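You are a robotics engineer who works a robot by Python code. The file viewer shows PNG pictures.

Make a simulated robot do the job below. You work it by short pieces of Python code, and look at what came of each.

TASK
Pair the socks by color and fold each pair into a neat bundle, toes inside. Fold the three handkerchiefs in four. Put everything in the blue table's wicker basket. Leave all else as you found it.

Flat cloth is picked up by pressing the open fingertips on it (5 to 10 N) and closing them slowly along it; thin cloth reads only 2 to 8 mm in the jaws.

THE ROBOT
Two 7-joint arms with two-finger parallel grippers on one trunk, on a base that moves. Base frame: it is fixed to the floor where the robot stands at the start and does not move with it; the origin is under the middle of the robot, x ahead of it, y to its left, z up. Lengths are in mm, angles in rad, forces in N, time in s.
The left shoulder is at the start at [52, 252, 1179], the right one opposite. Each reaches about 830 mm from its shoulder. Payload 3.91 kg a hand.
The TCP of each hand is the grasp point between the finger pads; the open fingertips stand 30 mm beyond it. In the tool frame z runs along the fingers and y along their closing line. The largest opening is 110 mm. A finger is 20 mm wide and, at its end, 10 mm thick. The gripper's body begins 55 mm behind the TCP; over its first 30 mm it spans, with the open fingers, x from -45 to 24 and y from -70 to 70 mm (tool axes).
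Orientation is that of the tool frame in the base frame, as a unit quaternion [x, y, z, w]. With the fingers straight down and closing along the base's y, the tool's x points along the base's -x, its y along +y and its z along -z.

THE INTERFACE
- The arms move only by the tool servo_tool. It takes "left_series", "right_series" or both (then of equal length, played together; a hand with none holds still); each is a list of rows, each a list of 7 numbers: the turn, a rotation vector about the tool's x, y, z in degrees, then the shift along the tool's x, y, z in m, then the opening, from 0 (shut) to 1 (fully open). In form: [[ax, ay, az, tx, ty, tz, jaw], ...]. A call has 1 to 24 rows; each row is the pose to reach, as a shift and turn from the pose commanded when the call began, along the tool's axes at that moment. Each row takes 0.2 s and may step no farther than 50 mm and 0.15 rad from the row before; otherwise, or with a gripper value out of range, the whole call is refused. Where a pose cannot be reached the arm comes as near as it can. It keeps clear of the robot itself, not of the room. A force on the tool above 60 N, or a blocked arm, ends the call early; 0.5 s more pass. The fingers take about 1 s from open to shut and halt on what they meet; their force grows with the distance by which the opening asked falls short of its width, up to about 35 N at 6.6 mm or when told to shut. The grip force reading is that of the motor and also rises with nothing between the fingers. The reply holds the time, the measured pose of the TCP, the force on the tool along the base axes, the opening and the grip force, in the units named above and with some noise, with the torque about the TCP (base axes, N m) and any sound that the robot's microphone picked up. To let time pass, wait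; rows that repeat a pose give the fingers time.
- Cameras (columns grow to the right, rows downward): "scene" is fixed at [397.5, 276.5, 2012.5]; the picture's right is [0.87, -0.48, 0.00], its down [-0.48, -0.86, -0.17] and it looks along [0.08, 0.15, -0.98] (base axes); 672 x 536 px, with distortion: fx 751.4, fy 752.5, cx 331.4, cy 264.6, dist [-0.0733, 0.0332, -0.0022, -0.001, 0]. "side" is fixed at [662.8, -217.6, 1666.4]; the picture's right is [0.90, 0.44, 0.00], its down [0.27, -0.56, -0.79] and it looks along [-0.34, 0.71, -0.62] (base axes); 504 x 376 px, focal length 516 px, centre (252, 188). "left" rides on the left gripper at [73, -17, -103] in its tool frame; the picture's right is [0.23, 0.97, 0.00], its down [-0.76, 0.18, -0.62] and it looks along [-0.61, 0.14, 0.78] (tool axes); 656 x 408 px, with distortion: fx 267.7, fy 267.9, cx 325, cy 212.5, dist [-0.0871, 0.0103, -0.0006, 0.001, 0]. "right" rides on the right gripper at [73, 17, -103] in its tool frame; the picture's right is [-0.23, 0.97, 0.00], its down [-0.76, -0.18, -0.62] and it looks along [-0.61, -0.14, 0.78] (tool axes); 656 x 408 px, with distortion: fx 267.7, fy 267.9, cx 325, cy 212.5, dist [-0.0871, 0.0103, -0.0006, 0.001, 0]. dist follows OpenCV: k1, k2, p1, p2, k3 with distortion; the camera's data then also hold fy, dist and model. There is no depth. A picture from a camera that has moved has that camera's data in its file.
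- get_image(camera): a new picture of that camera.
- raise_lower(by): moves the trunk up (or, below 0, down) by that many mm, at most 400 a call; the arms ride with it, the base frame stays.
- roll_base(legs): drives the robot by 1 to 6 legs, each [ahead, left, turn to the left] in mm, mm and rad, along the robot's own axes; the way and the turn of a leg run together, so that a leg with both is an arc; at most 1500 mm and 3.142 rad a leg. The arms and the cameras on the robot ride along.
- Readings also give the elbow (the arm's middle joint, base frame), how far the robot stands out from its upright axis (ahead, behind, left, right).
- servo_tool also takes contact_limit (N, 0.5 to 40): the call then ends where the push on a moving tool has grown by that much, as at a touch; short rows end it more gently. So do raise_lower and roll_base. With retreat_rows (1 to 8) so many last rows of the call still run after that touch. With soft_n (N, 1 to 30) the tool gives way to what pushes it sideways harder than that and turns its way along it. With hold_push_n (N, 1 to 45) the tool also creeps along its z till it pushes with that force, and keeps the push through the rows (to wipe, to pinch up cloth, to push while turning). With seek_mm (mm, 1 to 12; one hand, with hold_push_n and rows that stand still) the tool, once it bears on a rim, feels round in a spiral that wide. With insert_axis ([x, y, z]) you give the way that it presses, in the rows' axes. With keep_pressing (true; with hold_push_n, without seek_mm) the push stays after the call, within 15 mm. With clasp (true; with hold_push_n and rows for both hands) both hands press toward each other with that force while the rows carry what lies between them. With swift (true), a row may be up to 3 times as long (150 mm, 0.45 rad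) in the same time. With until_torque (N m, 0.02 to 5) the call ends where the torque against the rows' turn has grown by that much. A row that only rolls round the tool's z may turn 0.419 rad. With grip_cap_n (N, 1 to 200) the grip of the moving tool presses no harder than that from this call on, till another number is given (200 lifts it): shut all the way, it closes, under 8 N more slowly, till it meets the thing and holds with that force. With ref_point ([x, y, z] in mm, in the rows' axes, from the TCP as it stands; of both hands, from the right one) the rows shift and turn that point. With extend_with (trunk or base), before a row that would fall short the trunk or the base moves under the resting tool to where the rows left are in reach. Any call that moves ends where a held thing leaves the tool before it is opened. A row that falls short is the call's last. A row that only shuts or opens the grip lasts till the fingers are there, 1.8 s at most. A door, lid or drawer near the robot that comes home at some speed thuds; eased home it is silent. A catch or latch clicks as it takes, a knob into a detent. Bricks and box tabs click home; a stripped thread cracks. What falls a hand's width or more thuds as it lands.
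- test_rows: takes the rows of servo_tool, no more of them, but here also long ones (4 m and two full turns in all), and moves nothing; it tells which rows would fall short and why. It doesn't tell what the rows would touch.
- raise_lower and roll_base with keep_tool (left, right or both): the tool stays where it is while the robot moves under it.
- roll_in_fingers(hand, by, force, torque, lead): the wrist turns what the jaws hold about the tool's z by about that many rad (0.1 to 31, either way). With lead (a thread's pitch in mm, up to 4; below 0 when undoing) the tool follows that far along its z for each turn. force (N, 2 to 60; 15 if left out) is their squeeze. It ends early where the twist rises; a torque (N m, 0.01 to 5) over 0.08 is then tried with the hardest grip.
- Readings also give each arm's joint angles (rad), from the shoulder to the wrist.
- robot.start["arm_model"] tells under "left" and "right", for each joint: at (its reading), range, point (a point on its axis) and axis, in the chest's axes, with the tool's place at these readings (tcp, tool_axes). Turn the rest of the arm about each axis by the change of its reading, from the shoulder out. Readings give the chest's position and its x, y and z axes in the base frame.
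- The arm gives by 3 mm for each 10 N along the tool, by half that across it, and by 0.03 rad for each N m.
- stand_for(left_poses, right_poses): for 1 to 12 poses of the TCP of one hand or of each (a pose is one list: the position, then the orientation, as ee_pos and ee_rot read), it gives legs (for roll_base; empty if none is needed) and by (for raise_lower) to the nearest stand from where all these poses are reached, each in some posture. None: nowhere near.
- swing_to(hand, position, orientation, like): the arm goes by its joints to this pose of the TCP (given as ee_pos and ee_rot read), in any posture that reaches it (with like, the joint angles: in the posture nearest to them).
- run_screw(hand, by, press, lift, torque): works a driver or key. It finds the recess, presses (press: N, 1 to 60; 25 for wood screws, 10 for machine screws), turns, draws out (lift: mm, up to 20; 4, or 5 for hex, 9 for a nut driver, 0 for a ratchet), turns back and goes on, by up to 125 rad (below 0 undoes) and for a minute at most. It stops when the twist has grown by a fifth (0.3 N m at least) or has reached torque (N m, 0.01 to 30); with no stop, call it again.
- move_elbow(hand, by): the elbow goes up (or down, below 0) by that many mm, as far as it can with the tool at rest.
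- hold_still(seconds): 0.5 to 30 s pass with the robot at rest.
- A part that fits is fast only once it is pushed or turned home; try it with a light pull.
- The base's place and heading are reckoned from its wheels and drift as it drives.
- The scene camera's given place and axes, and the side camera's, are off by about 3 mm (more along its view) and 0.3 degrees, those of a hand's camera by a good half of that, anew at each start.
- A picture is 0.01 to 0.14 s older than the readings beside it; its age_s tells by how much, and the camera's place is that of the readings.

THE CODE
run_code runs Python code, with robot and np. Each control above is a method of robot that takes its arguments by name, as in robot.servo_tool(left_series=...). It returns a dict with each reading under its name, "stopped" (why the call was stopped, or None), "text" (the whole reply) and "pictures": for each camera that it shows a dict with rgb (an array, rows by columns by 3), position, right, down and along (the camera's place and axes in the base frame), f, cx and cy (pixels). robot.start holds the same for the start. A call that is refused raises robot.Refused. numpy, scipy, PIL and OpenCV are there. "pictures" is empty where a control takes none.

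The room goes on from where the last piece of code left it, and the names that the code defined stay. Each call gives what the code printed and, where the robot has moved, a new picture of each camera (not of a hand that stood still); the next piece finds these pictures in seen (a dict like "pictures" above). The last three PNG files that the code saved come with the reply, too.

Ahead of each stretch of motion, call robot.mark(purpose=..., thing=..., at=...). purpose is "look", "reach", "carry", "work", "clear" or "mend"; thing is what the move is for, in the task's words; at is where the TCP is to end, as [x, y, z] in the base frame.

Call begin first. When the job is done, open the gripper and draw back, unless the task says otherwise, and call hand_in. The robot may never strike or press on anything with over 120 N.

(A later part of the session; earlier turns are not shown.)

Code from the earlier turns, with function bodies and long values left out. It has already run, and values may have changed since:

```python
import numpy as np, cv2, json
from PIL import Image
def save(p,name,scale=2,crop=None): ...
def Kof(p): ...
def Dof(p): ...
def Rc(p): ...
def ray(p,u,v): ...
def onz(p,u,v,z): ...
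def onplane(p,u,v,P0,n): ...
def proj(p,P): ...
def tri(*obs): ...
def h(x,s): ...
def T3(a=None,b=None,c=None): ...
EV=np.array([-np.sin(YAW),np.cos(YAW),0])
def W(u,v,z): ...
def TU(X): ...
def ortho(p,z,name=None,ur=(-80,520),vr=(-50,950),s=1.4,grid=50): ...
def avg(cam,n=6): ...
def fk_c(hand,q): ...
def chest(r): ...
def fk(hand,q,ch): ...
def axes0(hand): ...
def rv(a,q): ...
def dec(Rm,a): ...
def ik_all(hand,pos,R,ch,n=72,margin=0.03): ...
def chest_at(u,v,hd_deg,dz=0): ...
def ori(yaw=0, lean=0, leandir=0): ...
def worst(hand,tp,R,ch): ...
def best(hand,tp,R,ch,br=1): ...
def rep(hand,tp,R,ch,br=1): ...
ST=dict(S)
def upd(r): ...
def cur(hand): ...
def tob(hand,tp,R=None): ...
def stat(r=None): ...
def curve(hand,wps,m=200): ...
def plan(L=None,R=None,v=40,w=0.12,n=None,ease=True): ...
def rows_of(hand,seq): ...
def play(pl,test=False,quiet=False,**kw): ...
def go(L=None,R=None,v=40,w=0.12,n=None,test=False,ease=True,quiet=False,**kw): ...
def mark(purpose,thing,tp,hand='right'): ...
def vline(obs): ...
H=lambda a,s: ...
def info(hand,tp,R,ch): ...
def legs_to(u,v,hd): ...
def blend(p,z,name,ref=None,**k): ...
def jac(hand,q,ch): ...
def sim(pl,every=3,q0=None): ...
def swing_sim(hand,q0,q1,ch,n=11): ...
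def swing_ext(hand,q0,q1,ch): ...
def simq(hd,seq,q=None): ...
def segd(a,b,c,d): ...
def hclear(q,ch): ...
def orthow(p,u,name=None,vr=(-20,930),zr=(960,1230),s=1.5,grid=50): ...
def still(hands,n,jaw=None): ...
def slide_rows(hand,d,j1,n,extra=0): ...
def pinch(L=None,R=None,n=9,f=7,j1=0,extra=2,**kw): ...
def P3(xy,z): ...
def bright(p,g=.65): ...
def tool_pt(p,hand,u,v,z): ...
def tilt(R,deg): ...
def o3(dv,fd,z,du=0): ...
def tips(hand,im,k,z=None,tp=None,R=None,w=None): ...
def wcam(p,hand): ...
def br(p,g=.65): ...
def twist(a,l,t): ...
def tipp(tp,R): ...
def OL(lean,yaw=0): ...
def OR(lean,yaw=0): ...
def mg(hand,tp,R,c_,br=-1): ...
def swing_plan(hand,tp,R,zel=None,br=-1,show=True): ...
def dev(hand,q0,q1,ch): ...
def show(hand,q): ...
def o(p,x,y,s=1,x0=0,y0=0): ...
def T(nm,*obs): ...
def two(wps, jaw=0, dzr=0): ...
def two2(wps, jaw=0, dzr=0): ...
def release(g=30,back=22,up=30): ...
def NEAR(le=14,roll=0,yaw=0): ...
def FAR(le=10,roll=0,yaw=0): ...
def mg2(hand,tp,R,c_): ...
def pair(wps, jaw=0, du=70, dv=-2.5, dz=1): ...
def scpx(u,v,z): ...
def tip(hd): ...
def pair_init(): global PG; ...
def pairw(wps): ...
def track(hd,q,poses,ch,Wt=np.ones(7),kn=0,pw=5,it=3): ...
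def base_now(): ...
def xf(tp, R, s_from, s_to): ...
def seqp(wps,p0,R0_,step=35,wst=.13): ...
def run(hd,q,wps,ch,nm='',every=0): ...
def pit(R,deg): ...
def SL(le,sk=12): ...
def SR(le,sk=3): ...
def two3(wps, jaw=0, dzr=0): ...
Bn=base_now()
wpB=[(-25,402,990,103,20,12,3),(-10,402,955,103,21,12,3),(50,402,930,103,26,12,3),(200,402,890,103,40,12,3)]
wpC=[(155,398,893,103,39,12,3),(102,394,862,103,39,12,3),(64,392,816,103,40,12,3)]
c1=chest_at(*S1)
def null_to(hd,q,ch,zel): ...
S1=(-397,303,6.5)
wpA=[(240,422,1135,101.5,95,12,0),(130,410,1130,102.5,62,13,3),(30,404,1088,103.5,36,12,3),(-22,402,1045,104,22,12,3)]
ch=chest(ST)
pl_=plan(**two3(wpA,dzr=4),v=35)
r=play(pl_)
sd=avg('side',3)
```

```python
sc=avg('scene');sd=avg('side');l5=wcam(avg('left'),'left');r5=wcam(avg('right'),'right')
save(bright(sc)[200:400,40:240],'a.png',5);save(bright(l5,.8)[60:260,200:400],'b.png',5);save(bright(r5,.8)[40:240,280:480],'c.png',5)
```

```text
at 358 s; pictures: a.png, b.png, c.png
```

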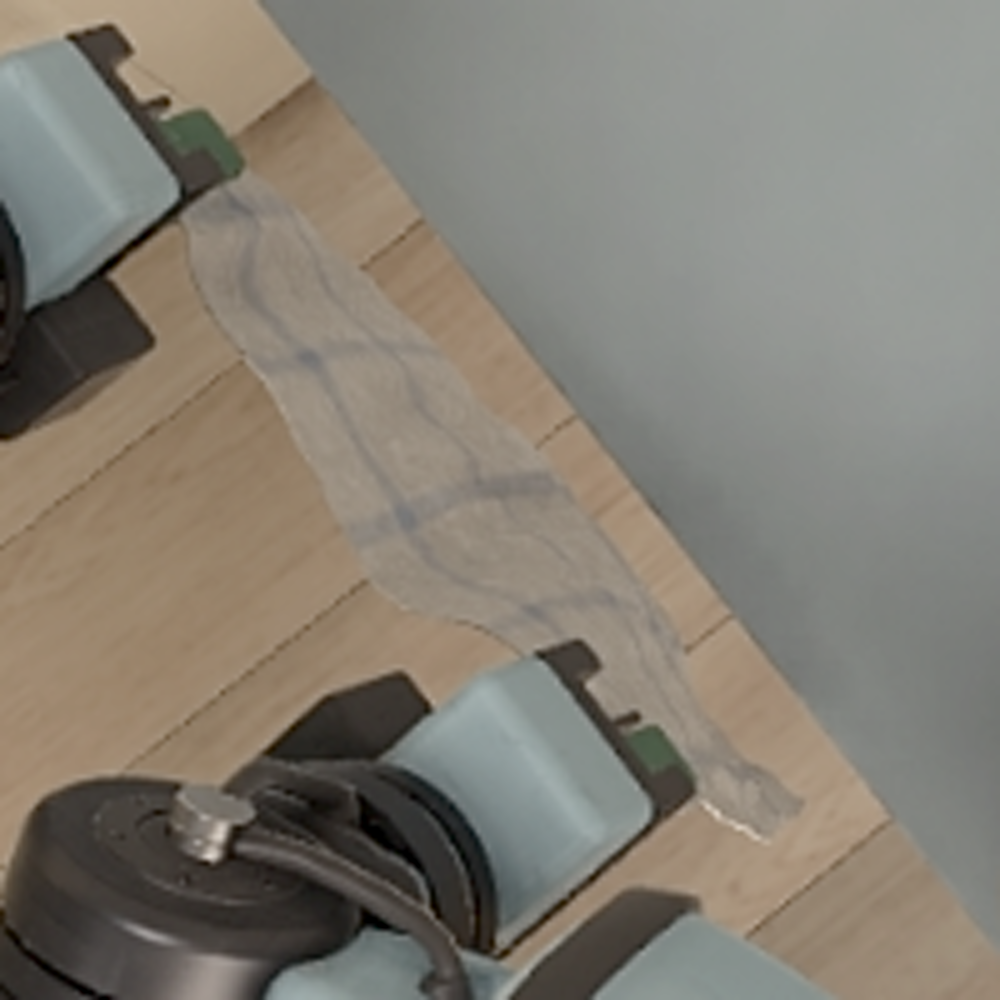

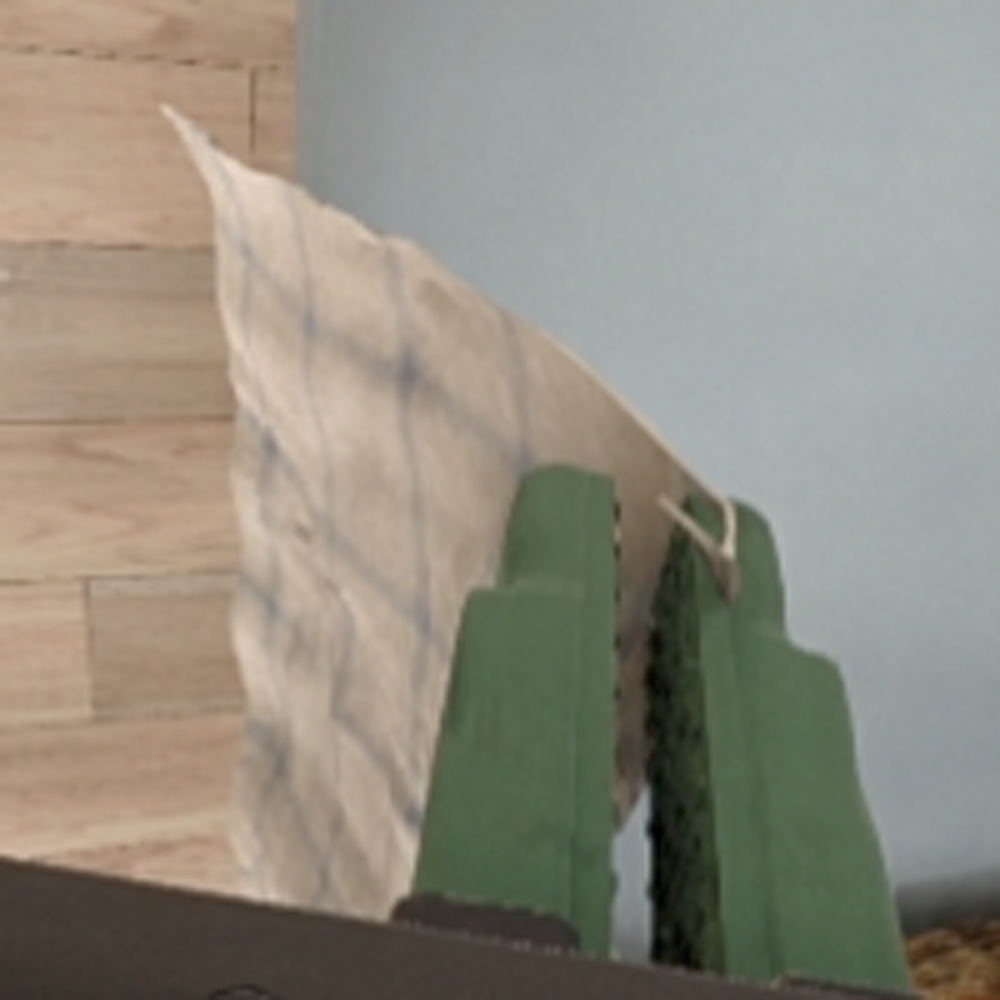

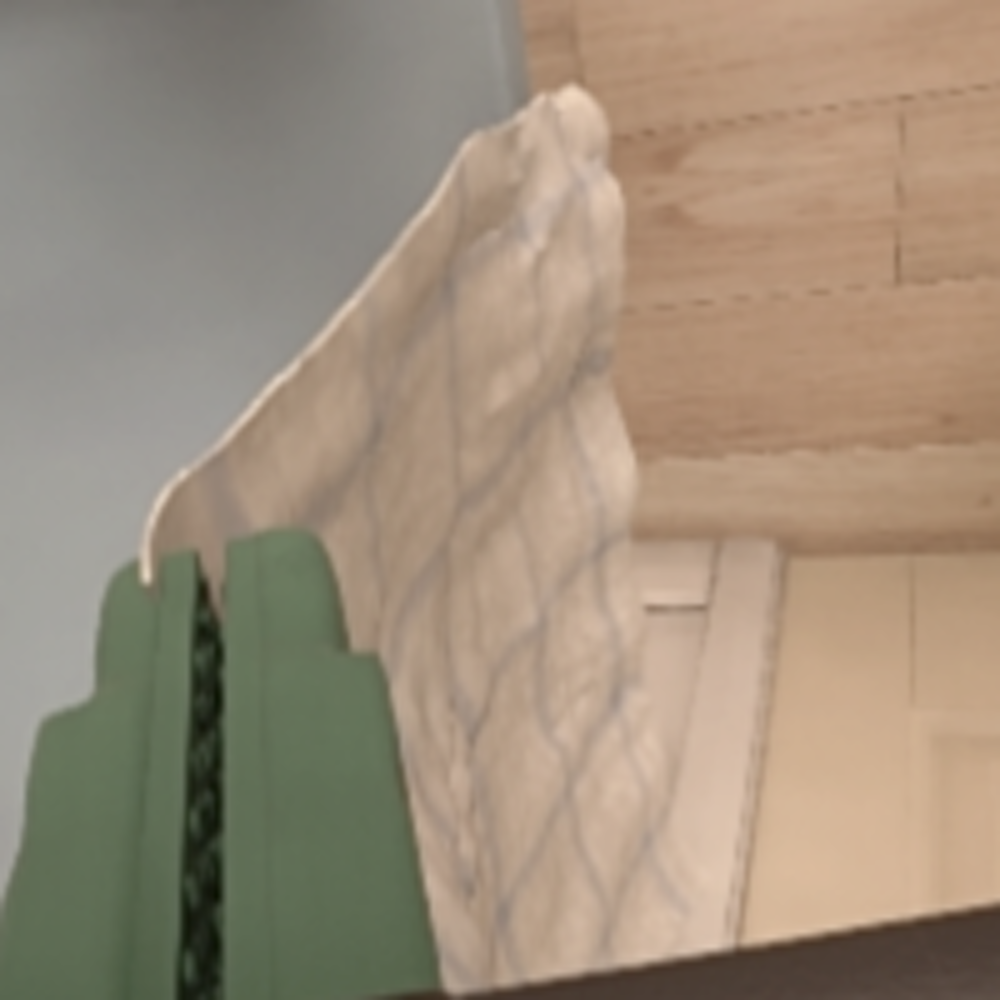

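```python
T('RB',o(r5,578,86,5,280,40),o(sc,800,805,5,40,200));T('RB side',o(r5,578,86,5,280,40),o(sd,443,532,3,60,100));T('RB sc-side',o(sc,800,805,5,40,200),o(sd,443,532,3,60,100))
T('LB',o(l5,163,104,5,200,60),o(sd,524,335,3,60,100))
for z in(810,820,830): print(z,TU(onz(*o(l5,163,104,5,200,60),z)).round(),TU(onz(*o(r5,578,86,5,280,40),z)).round())
for z in (1035,1050): print('bow',TU(onz(*o(sc,385,595,5,40,200),z)).round(),TU(onz(*o(sc,190,260,5,40,200),z)).round(),TU(onz(*o(sc,295,430,5,40,200),z)).round())
print('table edge L',TU(onz(*o(l5,297,100,5,200,60),800)).round(1),'R',TU(onz(*o(r5,520,30,5,280,40),800)).round(1))
save(bright(sd)[130:290,170:260],'a.png',6)
```

```text
RB [-17.5 301.8 804. ] [1.3, 1.3]
RB side [-18.4 302.1 812.1] [1.3, 1.3]
RB sc-side [-15.7 298.5 817.7] [0.0, 0.0]
LB [-35.9 537.8 801.5] [7.4, 7.4]
810 [-44. 535. 810.] [-19. 302. 810.]
820 [-45. 536. 820.] [-21. 299. 820.]
830 [-46. 536. 830.] [-23. 297. 830.]
bow [ -45.  379. 1035.] [ -32.  484. 1035.] [ -37.  429. 1035.]
bow [ -42.  375. 1050.] [ -30.  478. 1050.] [ -35.  424. 1050.]
table edge L [ -9.4 538.5 800. ] R [ -4.6 289.2 800. ]
at 358 s; pictures: a.png
```

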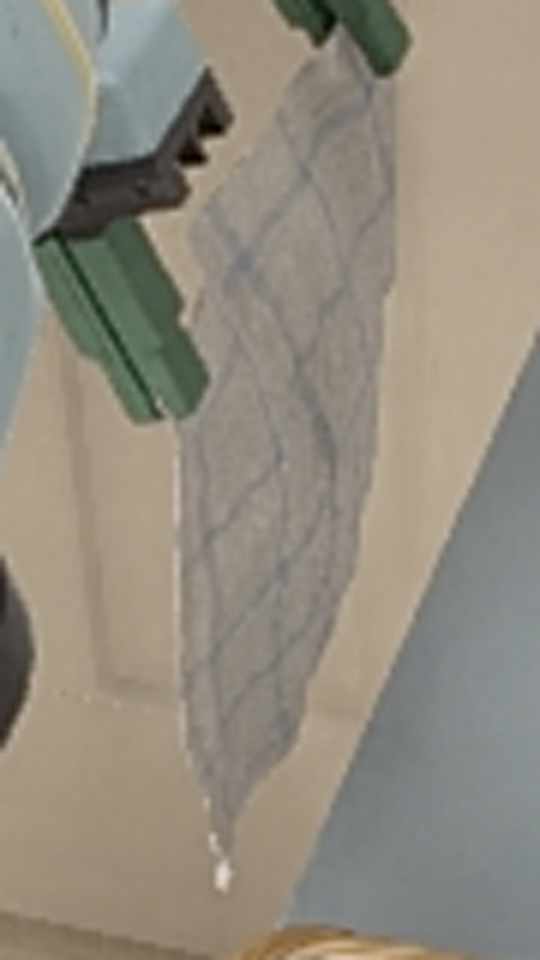

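```python
for nm,(x,y) in dict(s1=(506,310),s2=(388,240),s3=(293,192),s4=(215,150),bend=(727,505),V=(735,590),corner=(660,497),x1=(525,470),x2=(405,372),x3=(310,325),x4=(245,250)).items():
    print('L',nm,[TU(onplane(*o(l5,x,y,5,200,60),W(0,v,0),EV)).round().tolist() for v in((515,522,530) if nm[0]!='x' else (485,495,505))])
for nm,(x,y) in dict(inn=(147,583),bend=(165,490),s1=(215,450),s2=(362,295),s3=(465,150),s4=(545,97),x2=(375,430),x3=(452,270),x4=(582,180)).items():
    print('R',nm,[TU(onplane(*o(r5,x,y,5,280,40),W(0,v,0),EV)).round().tolist() for v in((284,290,296) if nm[0]!='x' else (310,320,330))])
```

```text
L s1 [[-5.0, 515.0, 954.0], [-19.0, 522.0, 994.0], [-36.0, 530.0, 1039.0]]
L s2 [[-4.0, 515.0, 875.0], [-19.0, 522.0, 929.0], [-35.0, 530.0, 991.0]]
L s3 [[-8.0, 515.0, 790.0], [-22.0, 522.0, 859.0], [-38.0, 530.0, 938.0]]
L s4 [[-11.0, 515.0, 671.0], [-24.0, 522.0, 761.0], [-39.0, 530.0, 865.0]]
L bend [[-17.0, 515.0, 1058.0], [-29.0, 522.0, 1079.0], [-43.0, 530.0, 1103.0]]
L V [[-28.0, 515.0, 1081.0], [-38.0, 522.0, 1098.0], [-50.0, 530.0, 1117.0]]
L corner [[-23.0, 515.0, 1056.0], [-34.0, 522.0, 1077.0], [-47.0, 530.0, 1101.0]]
L x1 [[4.0, 485.0, 947.0], [-9.0, 495.0, 980.0], [-22.0, 505.0, 1013.0]]
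L x2 [[3.0, 485.0, 869.0], [-10.0, 495.0, 913.0], [-23.0, 505.0, 958.0]]
L x3 [[-8.0, 485.0, 817.0], [-19.0, 495.0, 869.0], [-31.0, 505.0, 921.0]]
L x4 [[-4.0, 485.0, 689.0], [-16.0, 495.0, 759.0], [-27.0, 505.0, 830.0]]
R inn [[-19.0, 284.0, 1058.0], [-13.0, 290.0, 1048.0], [-7.0, 296.0, 1038.0]]
R bend [[-13.0, 284.0, 1038.0], [-6.0, 290.0, 1026.0], [1.0, 296.0, 1015.0]]
R s1 [[-15.0, 284.0, 1029.0], [-9.0, 290.0, 1016.0], [-2.0, 296.0, 1004.0]]
R s2 [[-20.0, 284.0, 983.0], [-14.0, 290.0, 967.0], [-8.0, 296.0, 950.0]]
R s3 [[-20.0, 284.0, 918.0], [-13.0, 290.0, 895.0], [-7.0, 296.0, 873.0]]
R s4 [[-28.0, 284.0, 891.0], [-23.0, 290.0, 865.0], [-17.0, 296.0, 840.0]]
R x2 [[-14.0, 310.0, 972.0], [-5.0, 320.0, 950.0], [3.0, 330.0, 929.0]]
R x3 [[-9.0, 310.0, 903.0], [-1.0, 320.0, 874.0], [8.0, 330.0, 845.0]]
R x4 [[-27.0, 310.0, 856.0], [-20.0, 320.0, 822.0], [-13.0, 330.0, 788.0]]
at 358 s; pictures: none, as the robot has not moved
```

```python
def two4(wps,jaw=0):
    # (tipL, tipR, lean)
    return dict(L=[(tipp(a,SL(le)),SL(le),jaw) for a,b,le in wps],R=[(tipp(b,SR(le)),SR(le),jaw) for a,b,le in wps])
wp=[((-25,505,990),(-25,294,1002),20),((-11,503.5,952),(-9,291.5,965),21),((48,503,926),(54,291,937),26),((200,503,887),(208,291,896),40)]
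pl_=plan(**two4(wp),v=28)
run('left',ST['left_joint angles'],[(p,R) for p,R,j in pl_['left']],chest(ST));play(pl_,test=True)
mark('work','white handkerchief',pl_['right'][-1][0],'right')
r=play(pl_)
sc=avg('scene',4);ortho(br(sc,1),803,'a.png',ur=(-40,300),vr=(200,600),s=2.6)
l4=wcam(avg('left',3),'left');r4=wcam(avg('right',3),'right')
a=ortho(br(l4,1),803,None,ur=(0,260),vr=(390,570),s=3.5,grid=20);b=ortho(br(r4,1),803,None,ur=(0,260),vr=(230,410),s=3.5,grid=20)
Image.fromarray(np.hstack([a,b])).save('b.png')
```

```text
left err 0 q [ 1.88  0.47 -1.85  1.74  0.68 -1.27 -0.2 ] el [ -80.  723. 1145.] vmax 773.0 zmin 1145.0 hc 176 J6min -1.74 J4 1.74 2.41
13 rows: every row is in reach
t 361.1 stopped None
  left [181.3 496.7 909.6] F [-0.3, -0.3, -0.2] w 6.7 g 19.0 el [ -80.  723. 1143.] q [ 1.87  0.47 -1.84  1.74  0.68 -1.28 -0.2 ]
  right [188.8 289.6 919.7] F [-1.4, -0.1, -0.1] w 1.7 g 34.8 el [  16.  -10. 1147.] q [ 1.88  0.42 -1.82  1.76  0.71 -1.27  0.13]
  # left joints allow a turn about the tool's z of: [3.316, -4.538]
  # right joints allow a turn about the tool's z of: [4.189, -3.665]
at 361 s; pictures: scene, right, left, side, a.png, b.png
```

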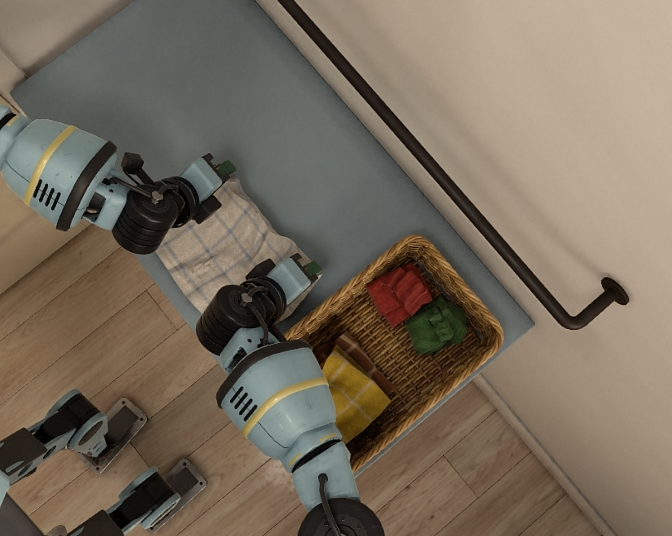

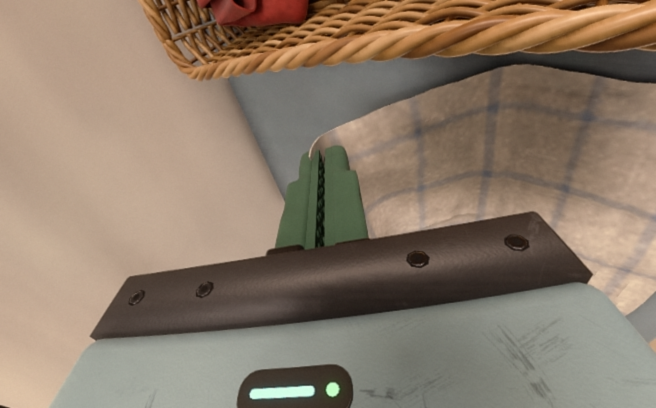

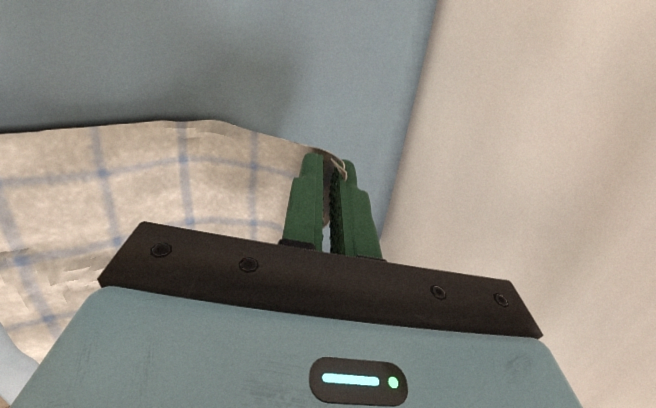

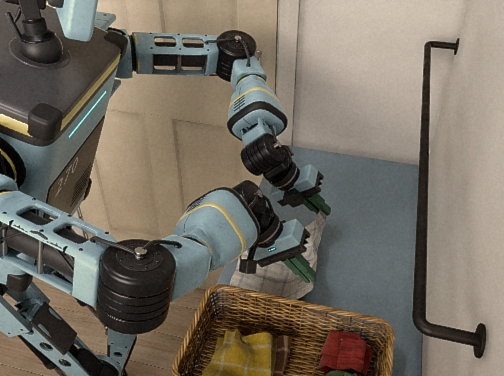

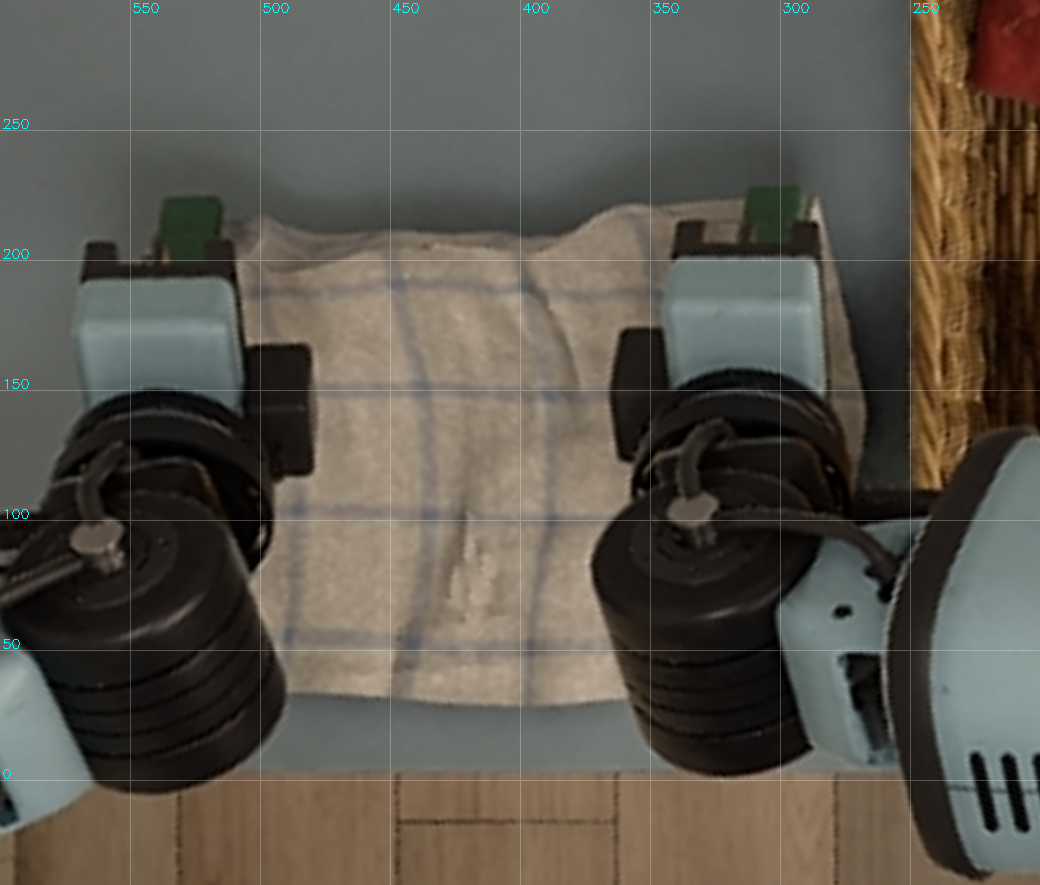

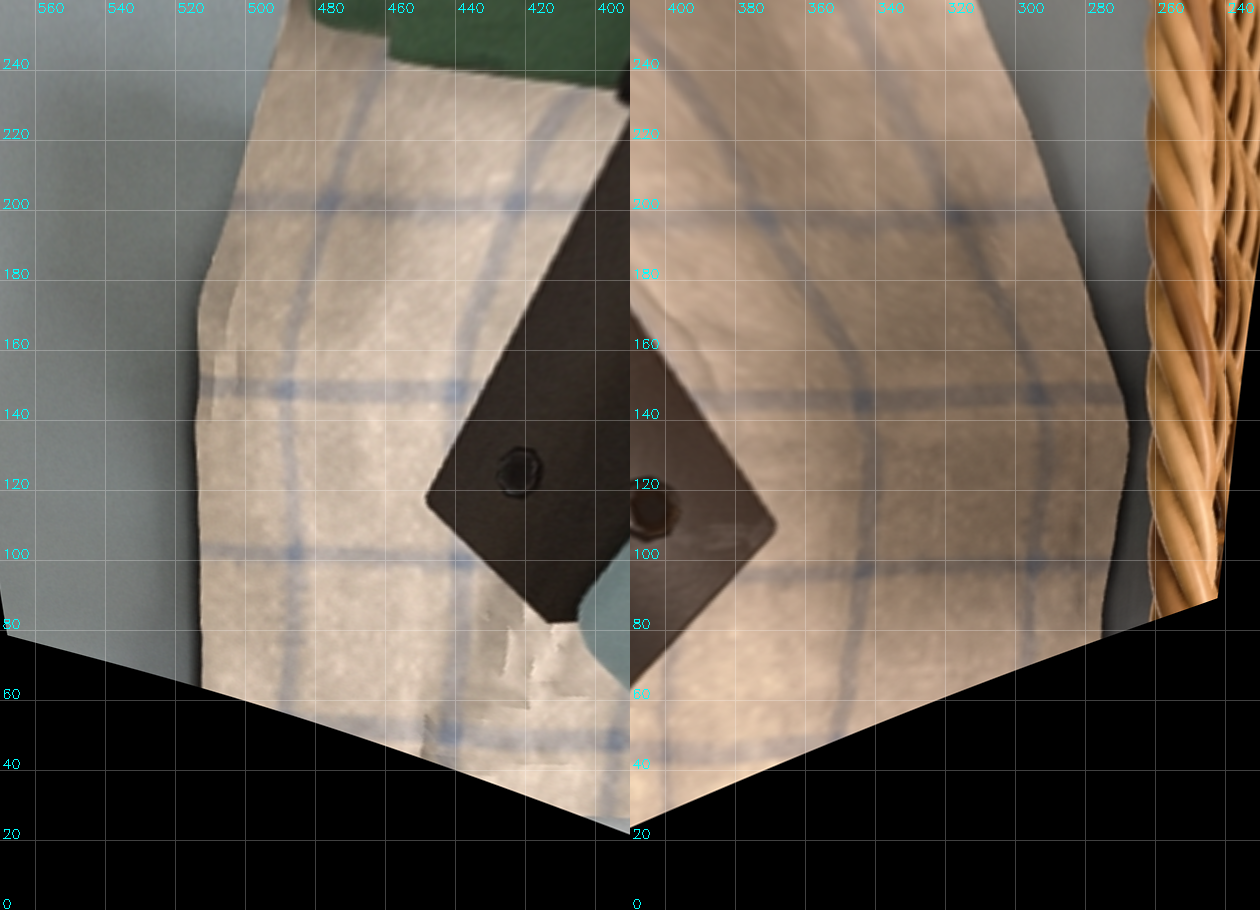

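```python
l4=wcam(avg('left'),'left');r4=wcam(avg('right'),'right')
save(bright(l4,.8)[100:230,160:380],'a.png',6);save(bright(r4,.8)[50:200,280:520],'b.png',5)
sd=avg('side');save(bright(sd)[180:320,220:350],'c.png',7)
```

```text
at 361 s; pictures: a.png, b.png, c.png
```

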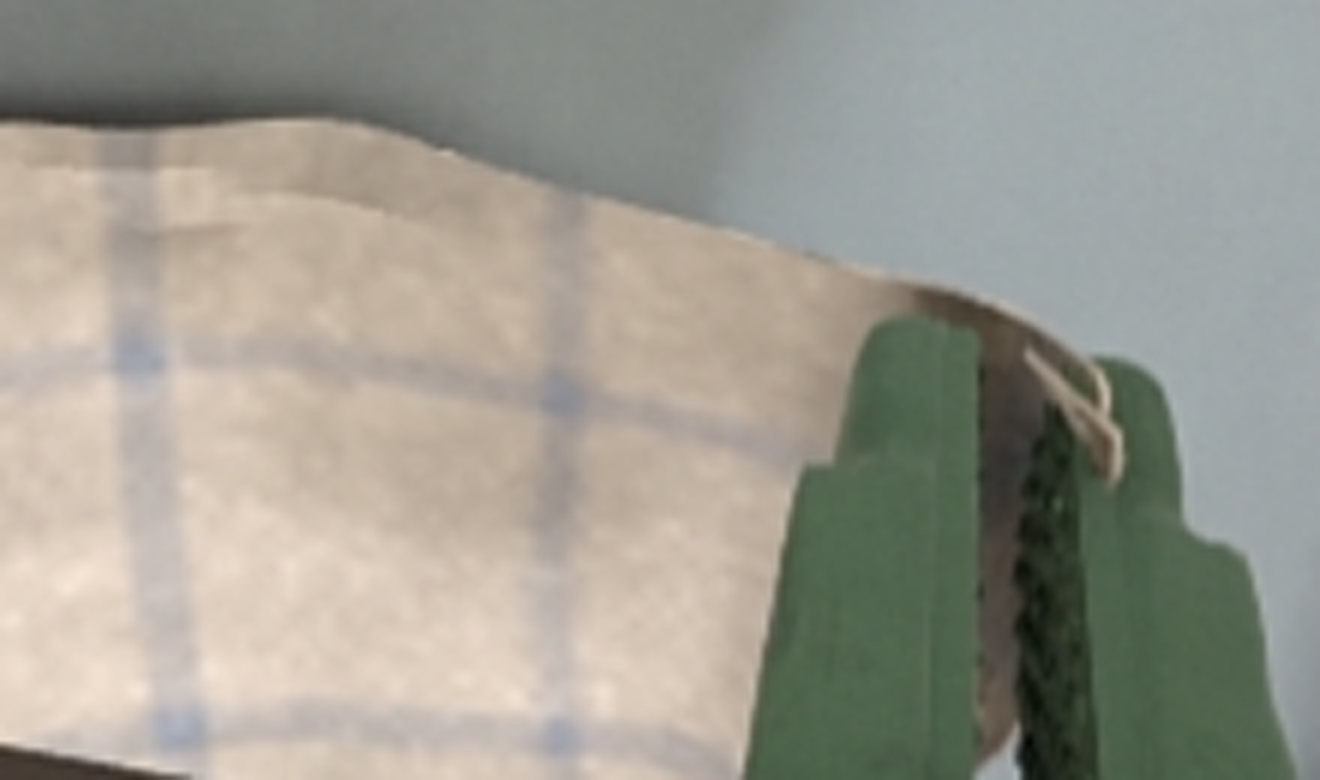

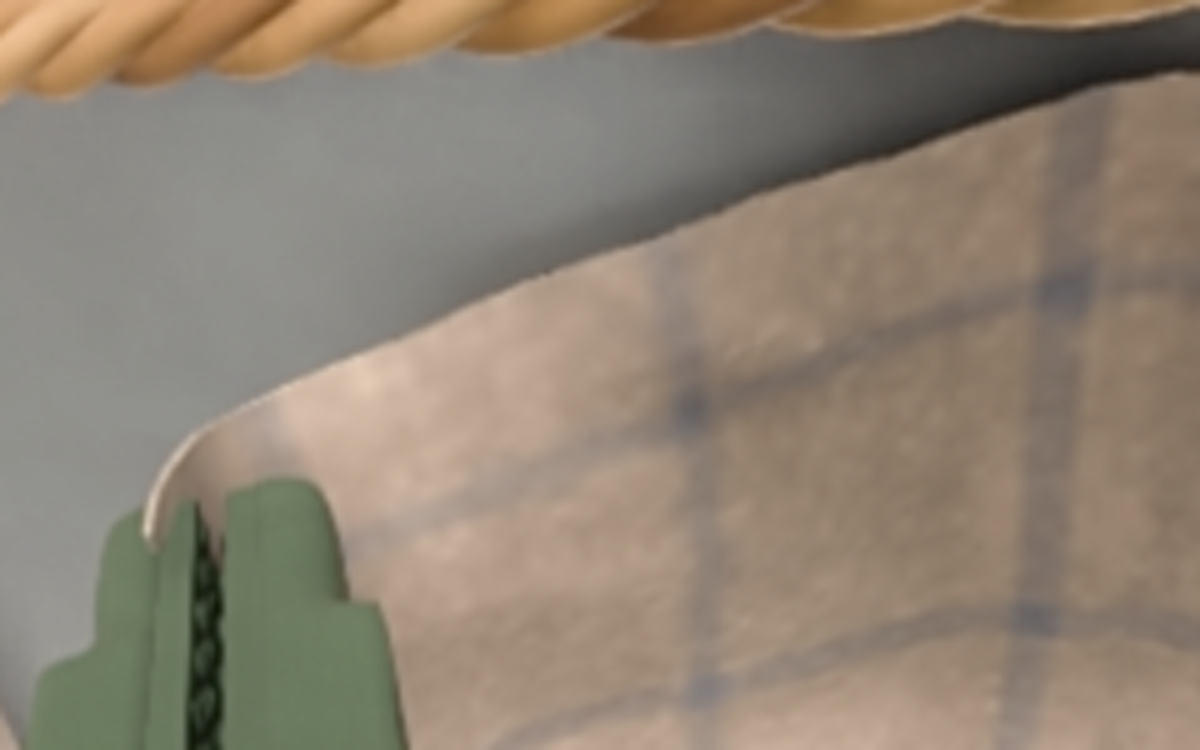

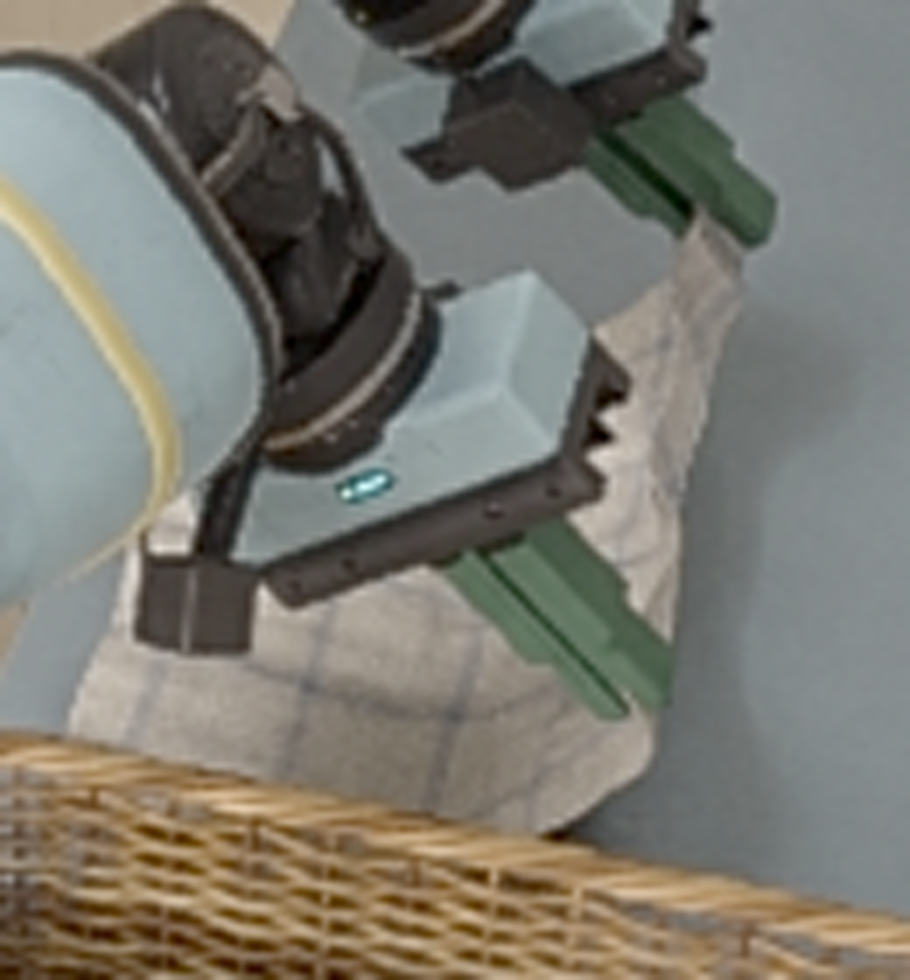

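```python
wp=[((155,502,888),(155,289.5,898),39),((100,501,858),(93,288,866),40),((55,500.5,819),(41,287.5,820),42)]
pl_=plan(**two4(wp),v=20)
run('left',ST['left_joint angles'],[(p,R) for p,R,j in pl_['left']],chest(ST));play(pl_,test=True)
mark('work','white handkerchief',pl_['right'][-1][0],'right')
r=play(pl_);print(hclear(np.array(ST['left_joint angles']),chest(ST)))
sc=avg('scene',4);ortho(br(sc,1),805,'a.png',ur=(-40,260),vr=(200,600),s=2.8)
l4=wcam(avg('left',3),'left');r4=wcam(avg('right',3),'right')
save(bright(l4,.8)[60:280,200:520],'b.png',4);save(bright(r4,.8)[50:270,130:450],'c.png',4)
```

```text
left err 0 q [ 1.7   0.56 -2.    2.15  0.33 -1.53  0.14] el [-108.  748. 1091.] vmax 749.0 zmin 1091.0 hc 127 J6min -1.53 J4 1.76 2.15
11 rows: every row is in reach
t 364.1 stopped None
  left [ 34.7 495.4 841.3] F [-0.5, -0.5, -0.3] w 6.7 g 19.1 el [-108.  747. 1093.] q [ 1.7   0.56 -2.01  2.15  0.33 -1.53  0.14]
  right [ 21.3 285.9 842.3] F [-1.0, 0.1, 0.0] w 1.7 g 34.4 el [   4.    6. 1083.] q [ 1.69  0.36 -2.    2.14  0.4  -1.61  0.55]
  # left joints allow a turn about the tool's z of: [3.665, -4.363]
  # right joints allow a turn about the tool's z of: [3.84, -4.189]
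129.66625185346433
at 364 s; pictures: scene, right, left, side, a.png, b.png, c.png
```

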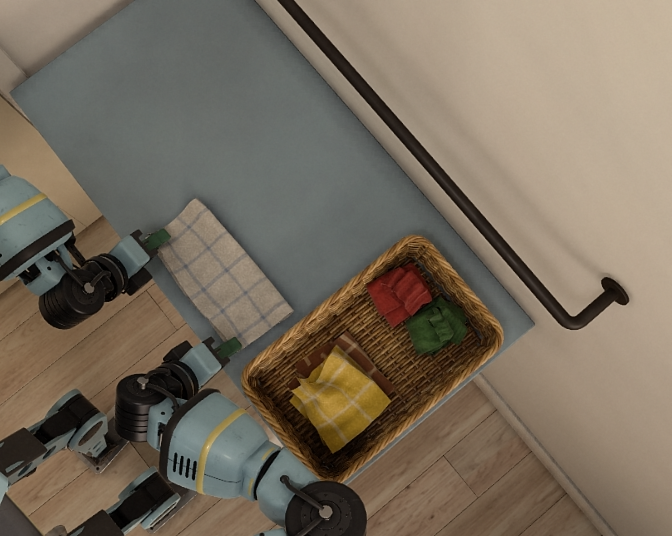

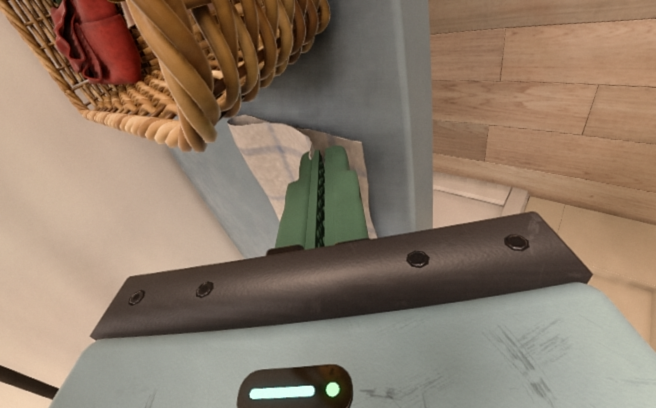

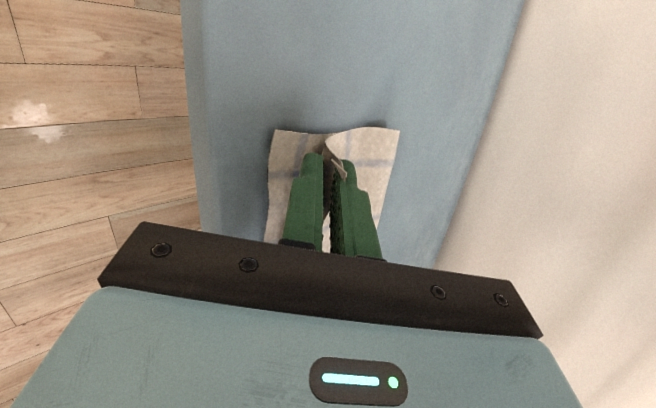

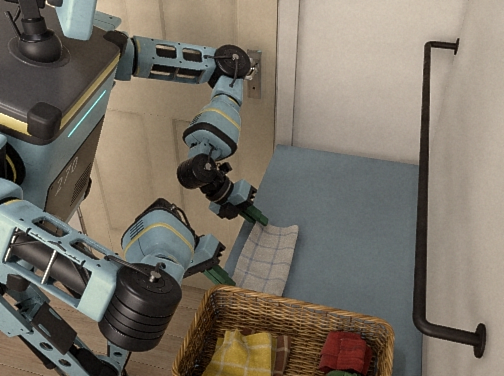

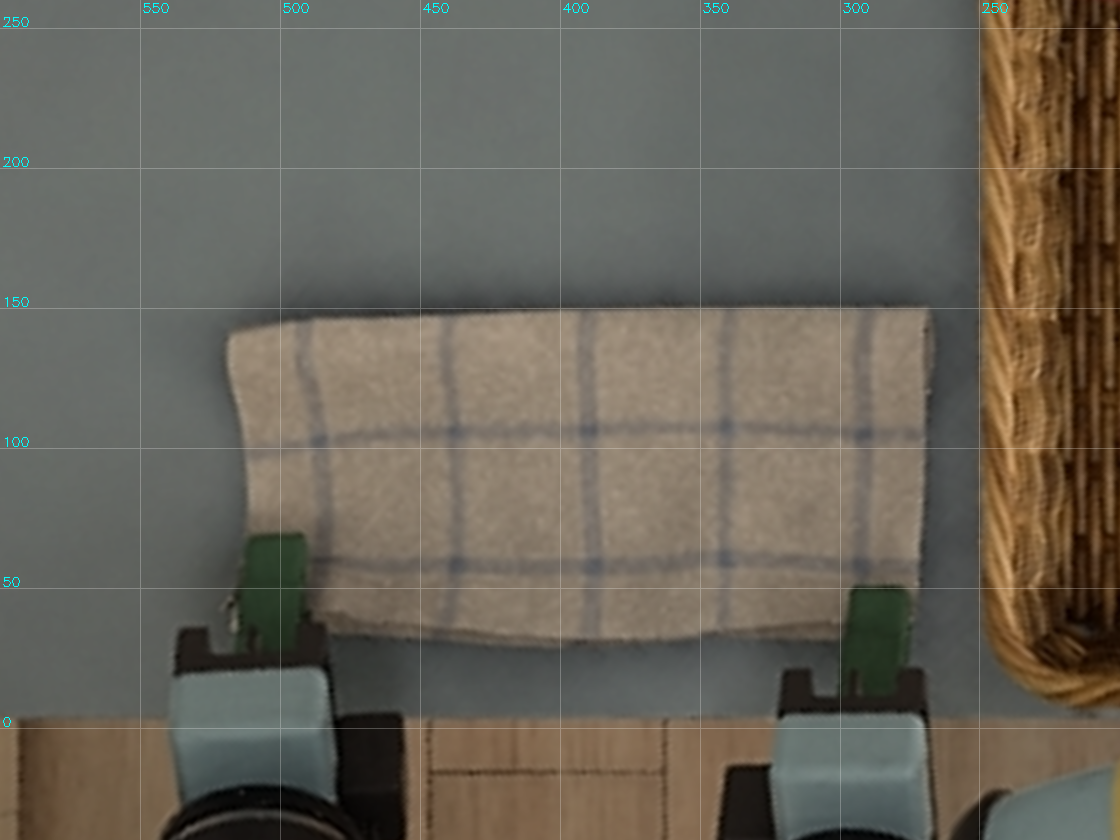

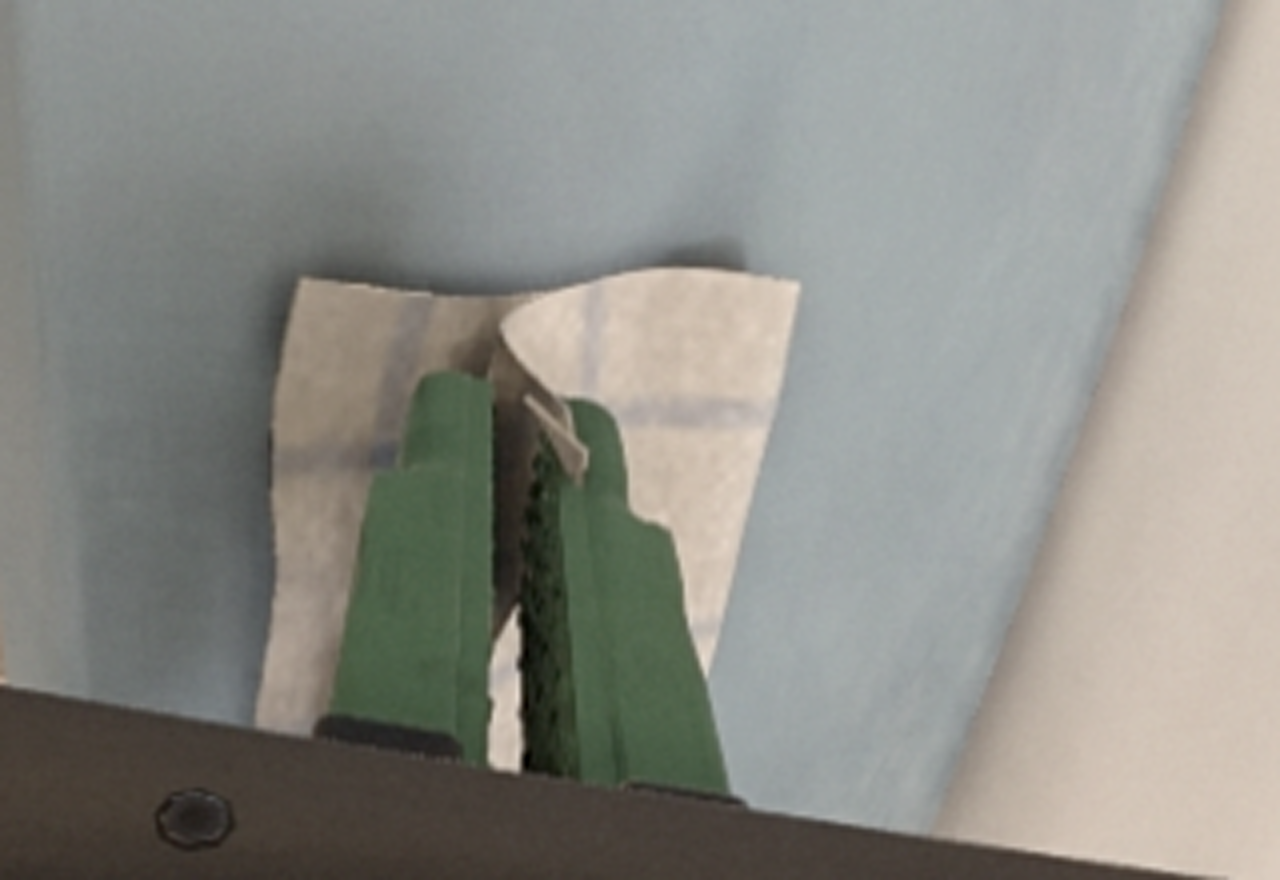

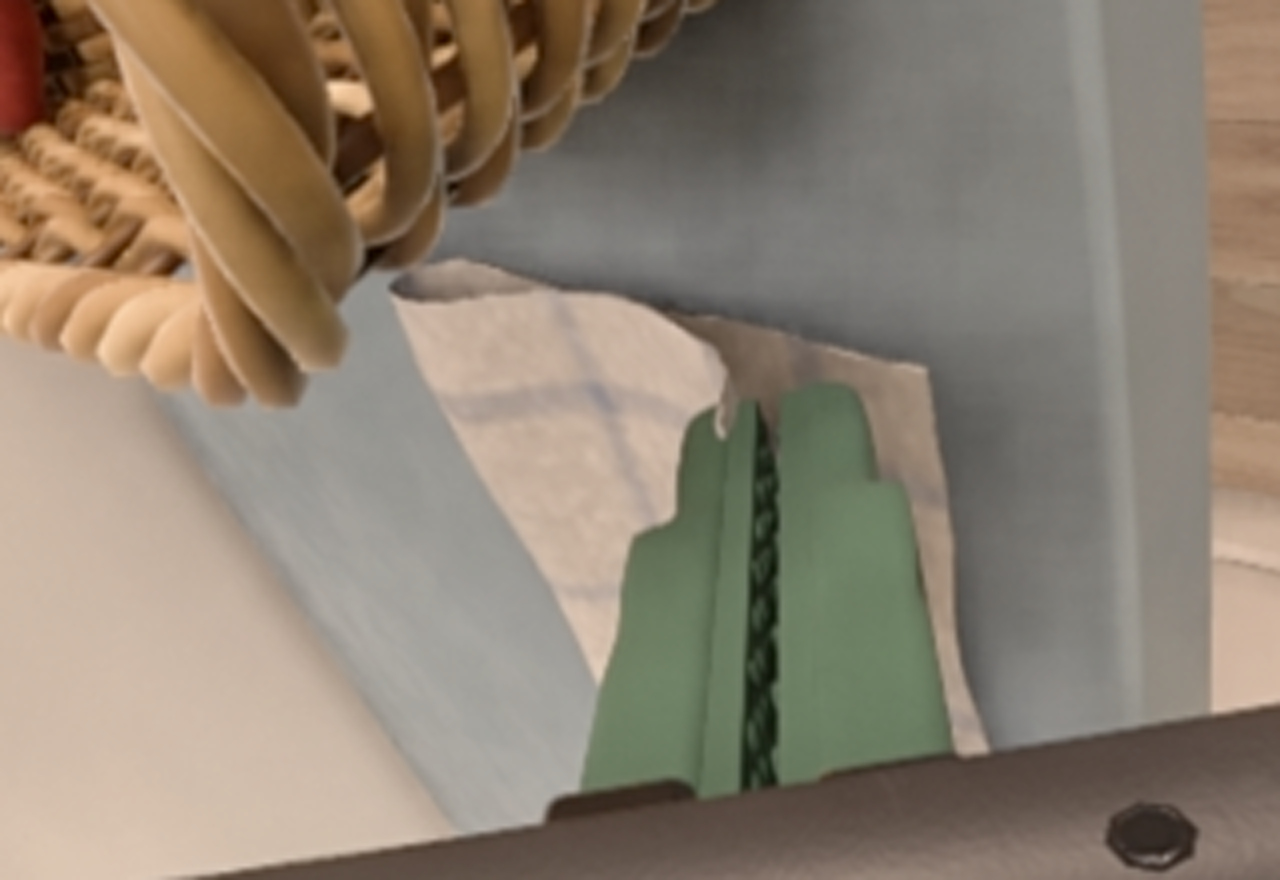

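```python
rl=release(g=28,back=18,up=30)
pL,RL=cur('left');pR,RR=cur('right');dR=np.array([-3,0,0]);dL=np.array([-3,1,0])
L=[(pL+dL,RL,0)]+[(p+dL,R,j) for p,R,j in rl['L']];R_=[(pR+dR,RR,0)]+[(p+dR,R,j) for p,R,j in rl['R']]
pl_=plan(L=L,R=R_,v=9,n=11)
run('left',ST['left_joint angles'],[(p,R) for p,R,j in pl_['left']],chest(ST))
mark('clear','white handkerchief',pl_['right'][-1][0],'right')
r=play(pl_)
sc=avg('scene',4);ortho(br(sc,1),806,'a.png',ur=(-40,260),vr=(200,600),s=2.8)
l4=wcam(avg('left',3),'left');r4=wcam(avg('right',3),'right')
save(bright(l4,.8)[40:260,200:520],'b.png',4);save(bright(r4,.8)[30:250,130:450],'c.png',4)
```

```text
left err 0 q [ 1.74  0.56 -1.97  2.34  0.39 -1.71  0.18] el [-104.  747. 1104.] vmax 748.0 zmin 1091.0 hc 128 J6min -1.71 J4 2.15 2.34
t 366.8 stopped None
  left [ -5.8 486.8 884.9] F [-0.1, -0.4, -0.3] w 31.9 g 0.1 el [-104.  748. 1104.] q [ 1.74  0.56 -1.97  2.34  0.39 -1.7   0.18]
  right [-21.5 283.3 885.6] F [-0.9, 0.0, 0.0] w 31.4 g 0.1 el [   9.   16. 1089.] q [ 1.71  0.34 -1.95  2.32  0.45 -1.8   0.6 ]
  # left joints allow a turn about the tool's z of: [3.84, -4.363]
  # right joints allow a turn about the tool's z of: [3.84, -2.618]
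at 367 s; pictures: scene, right, left, side, a.png, b.png, c.png
```

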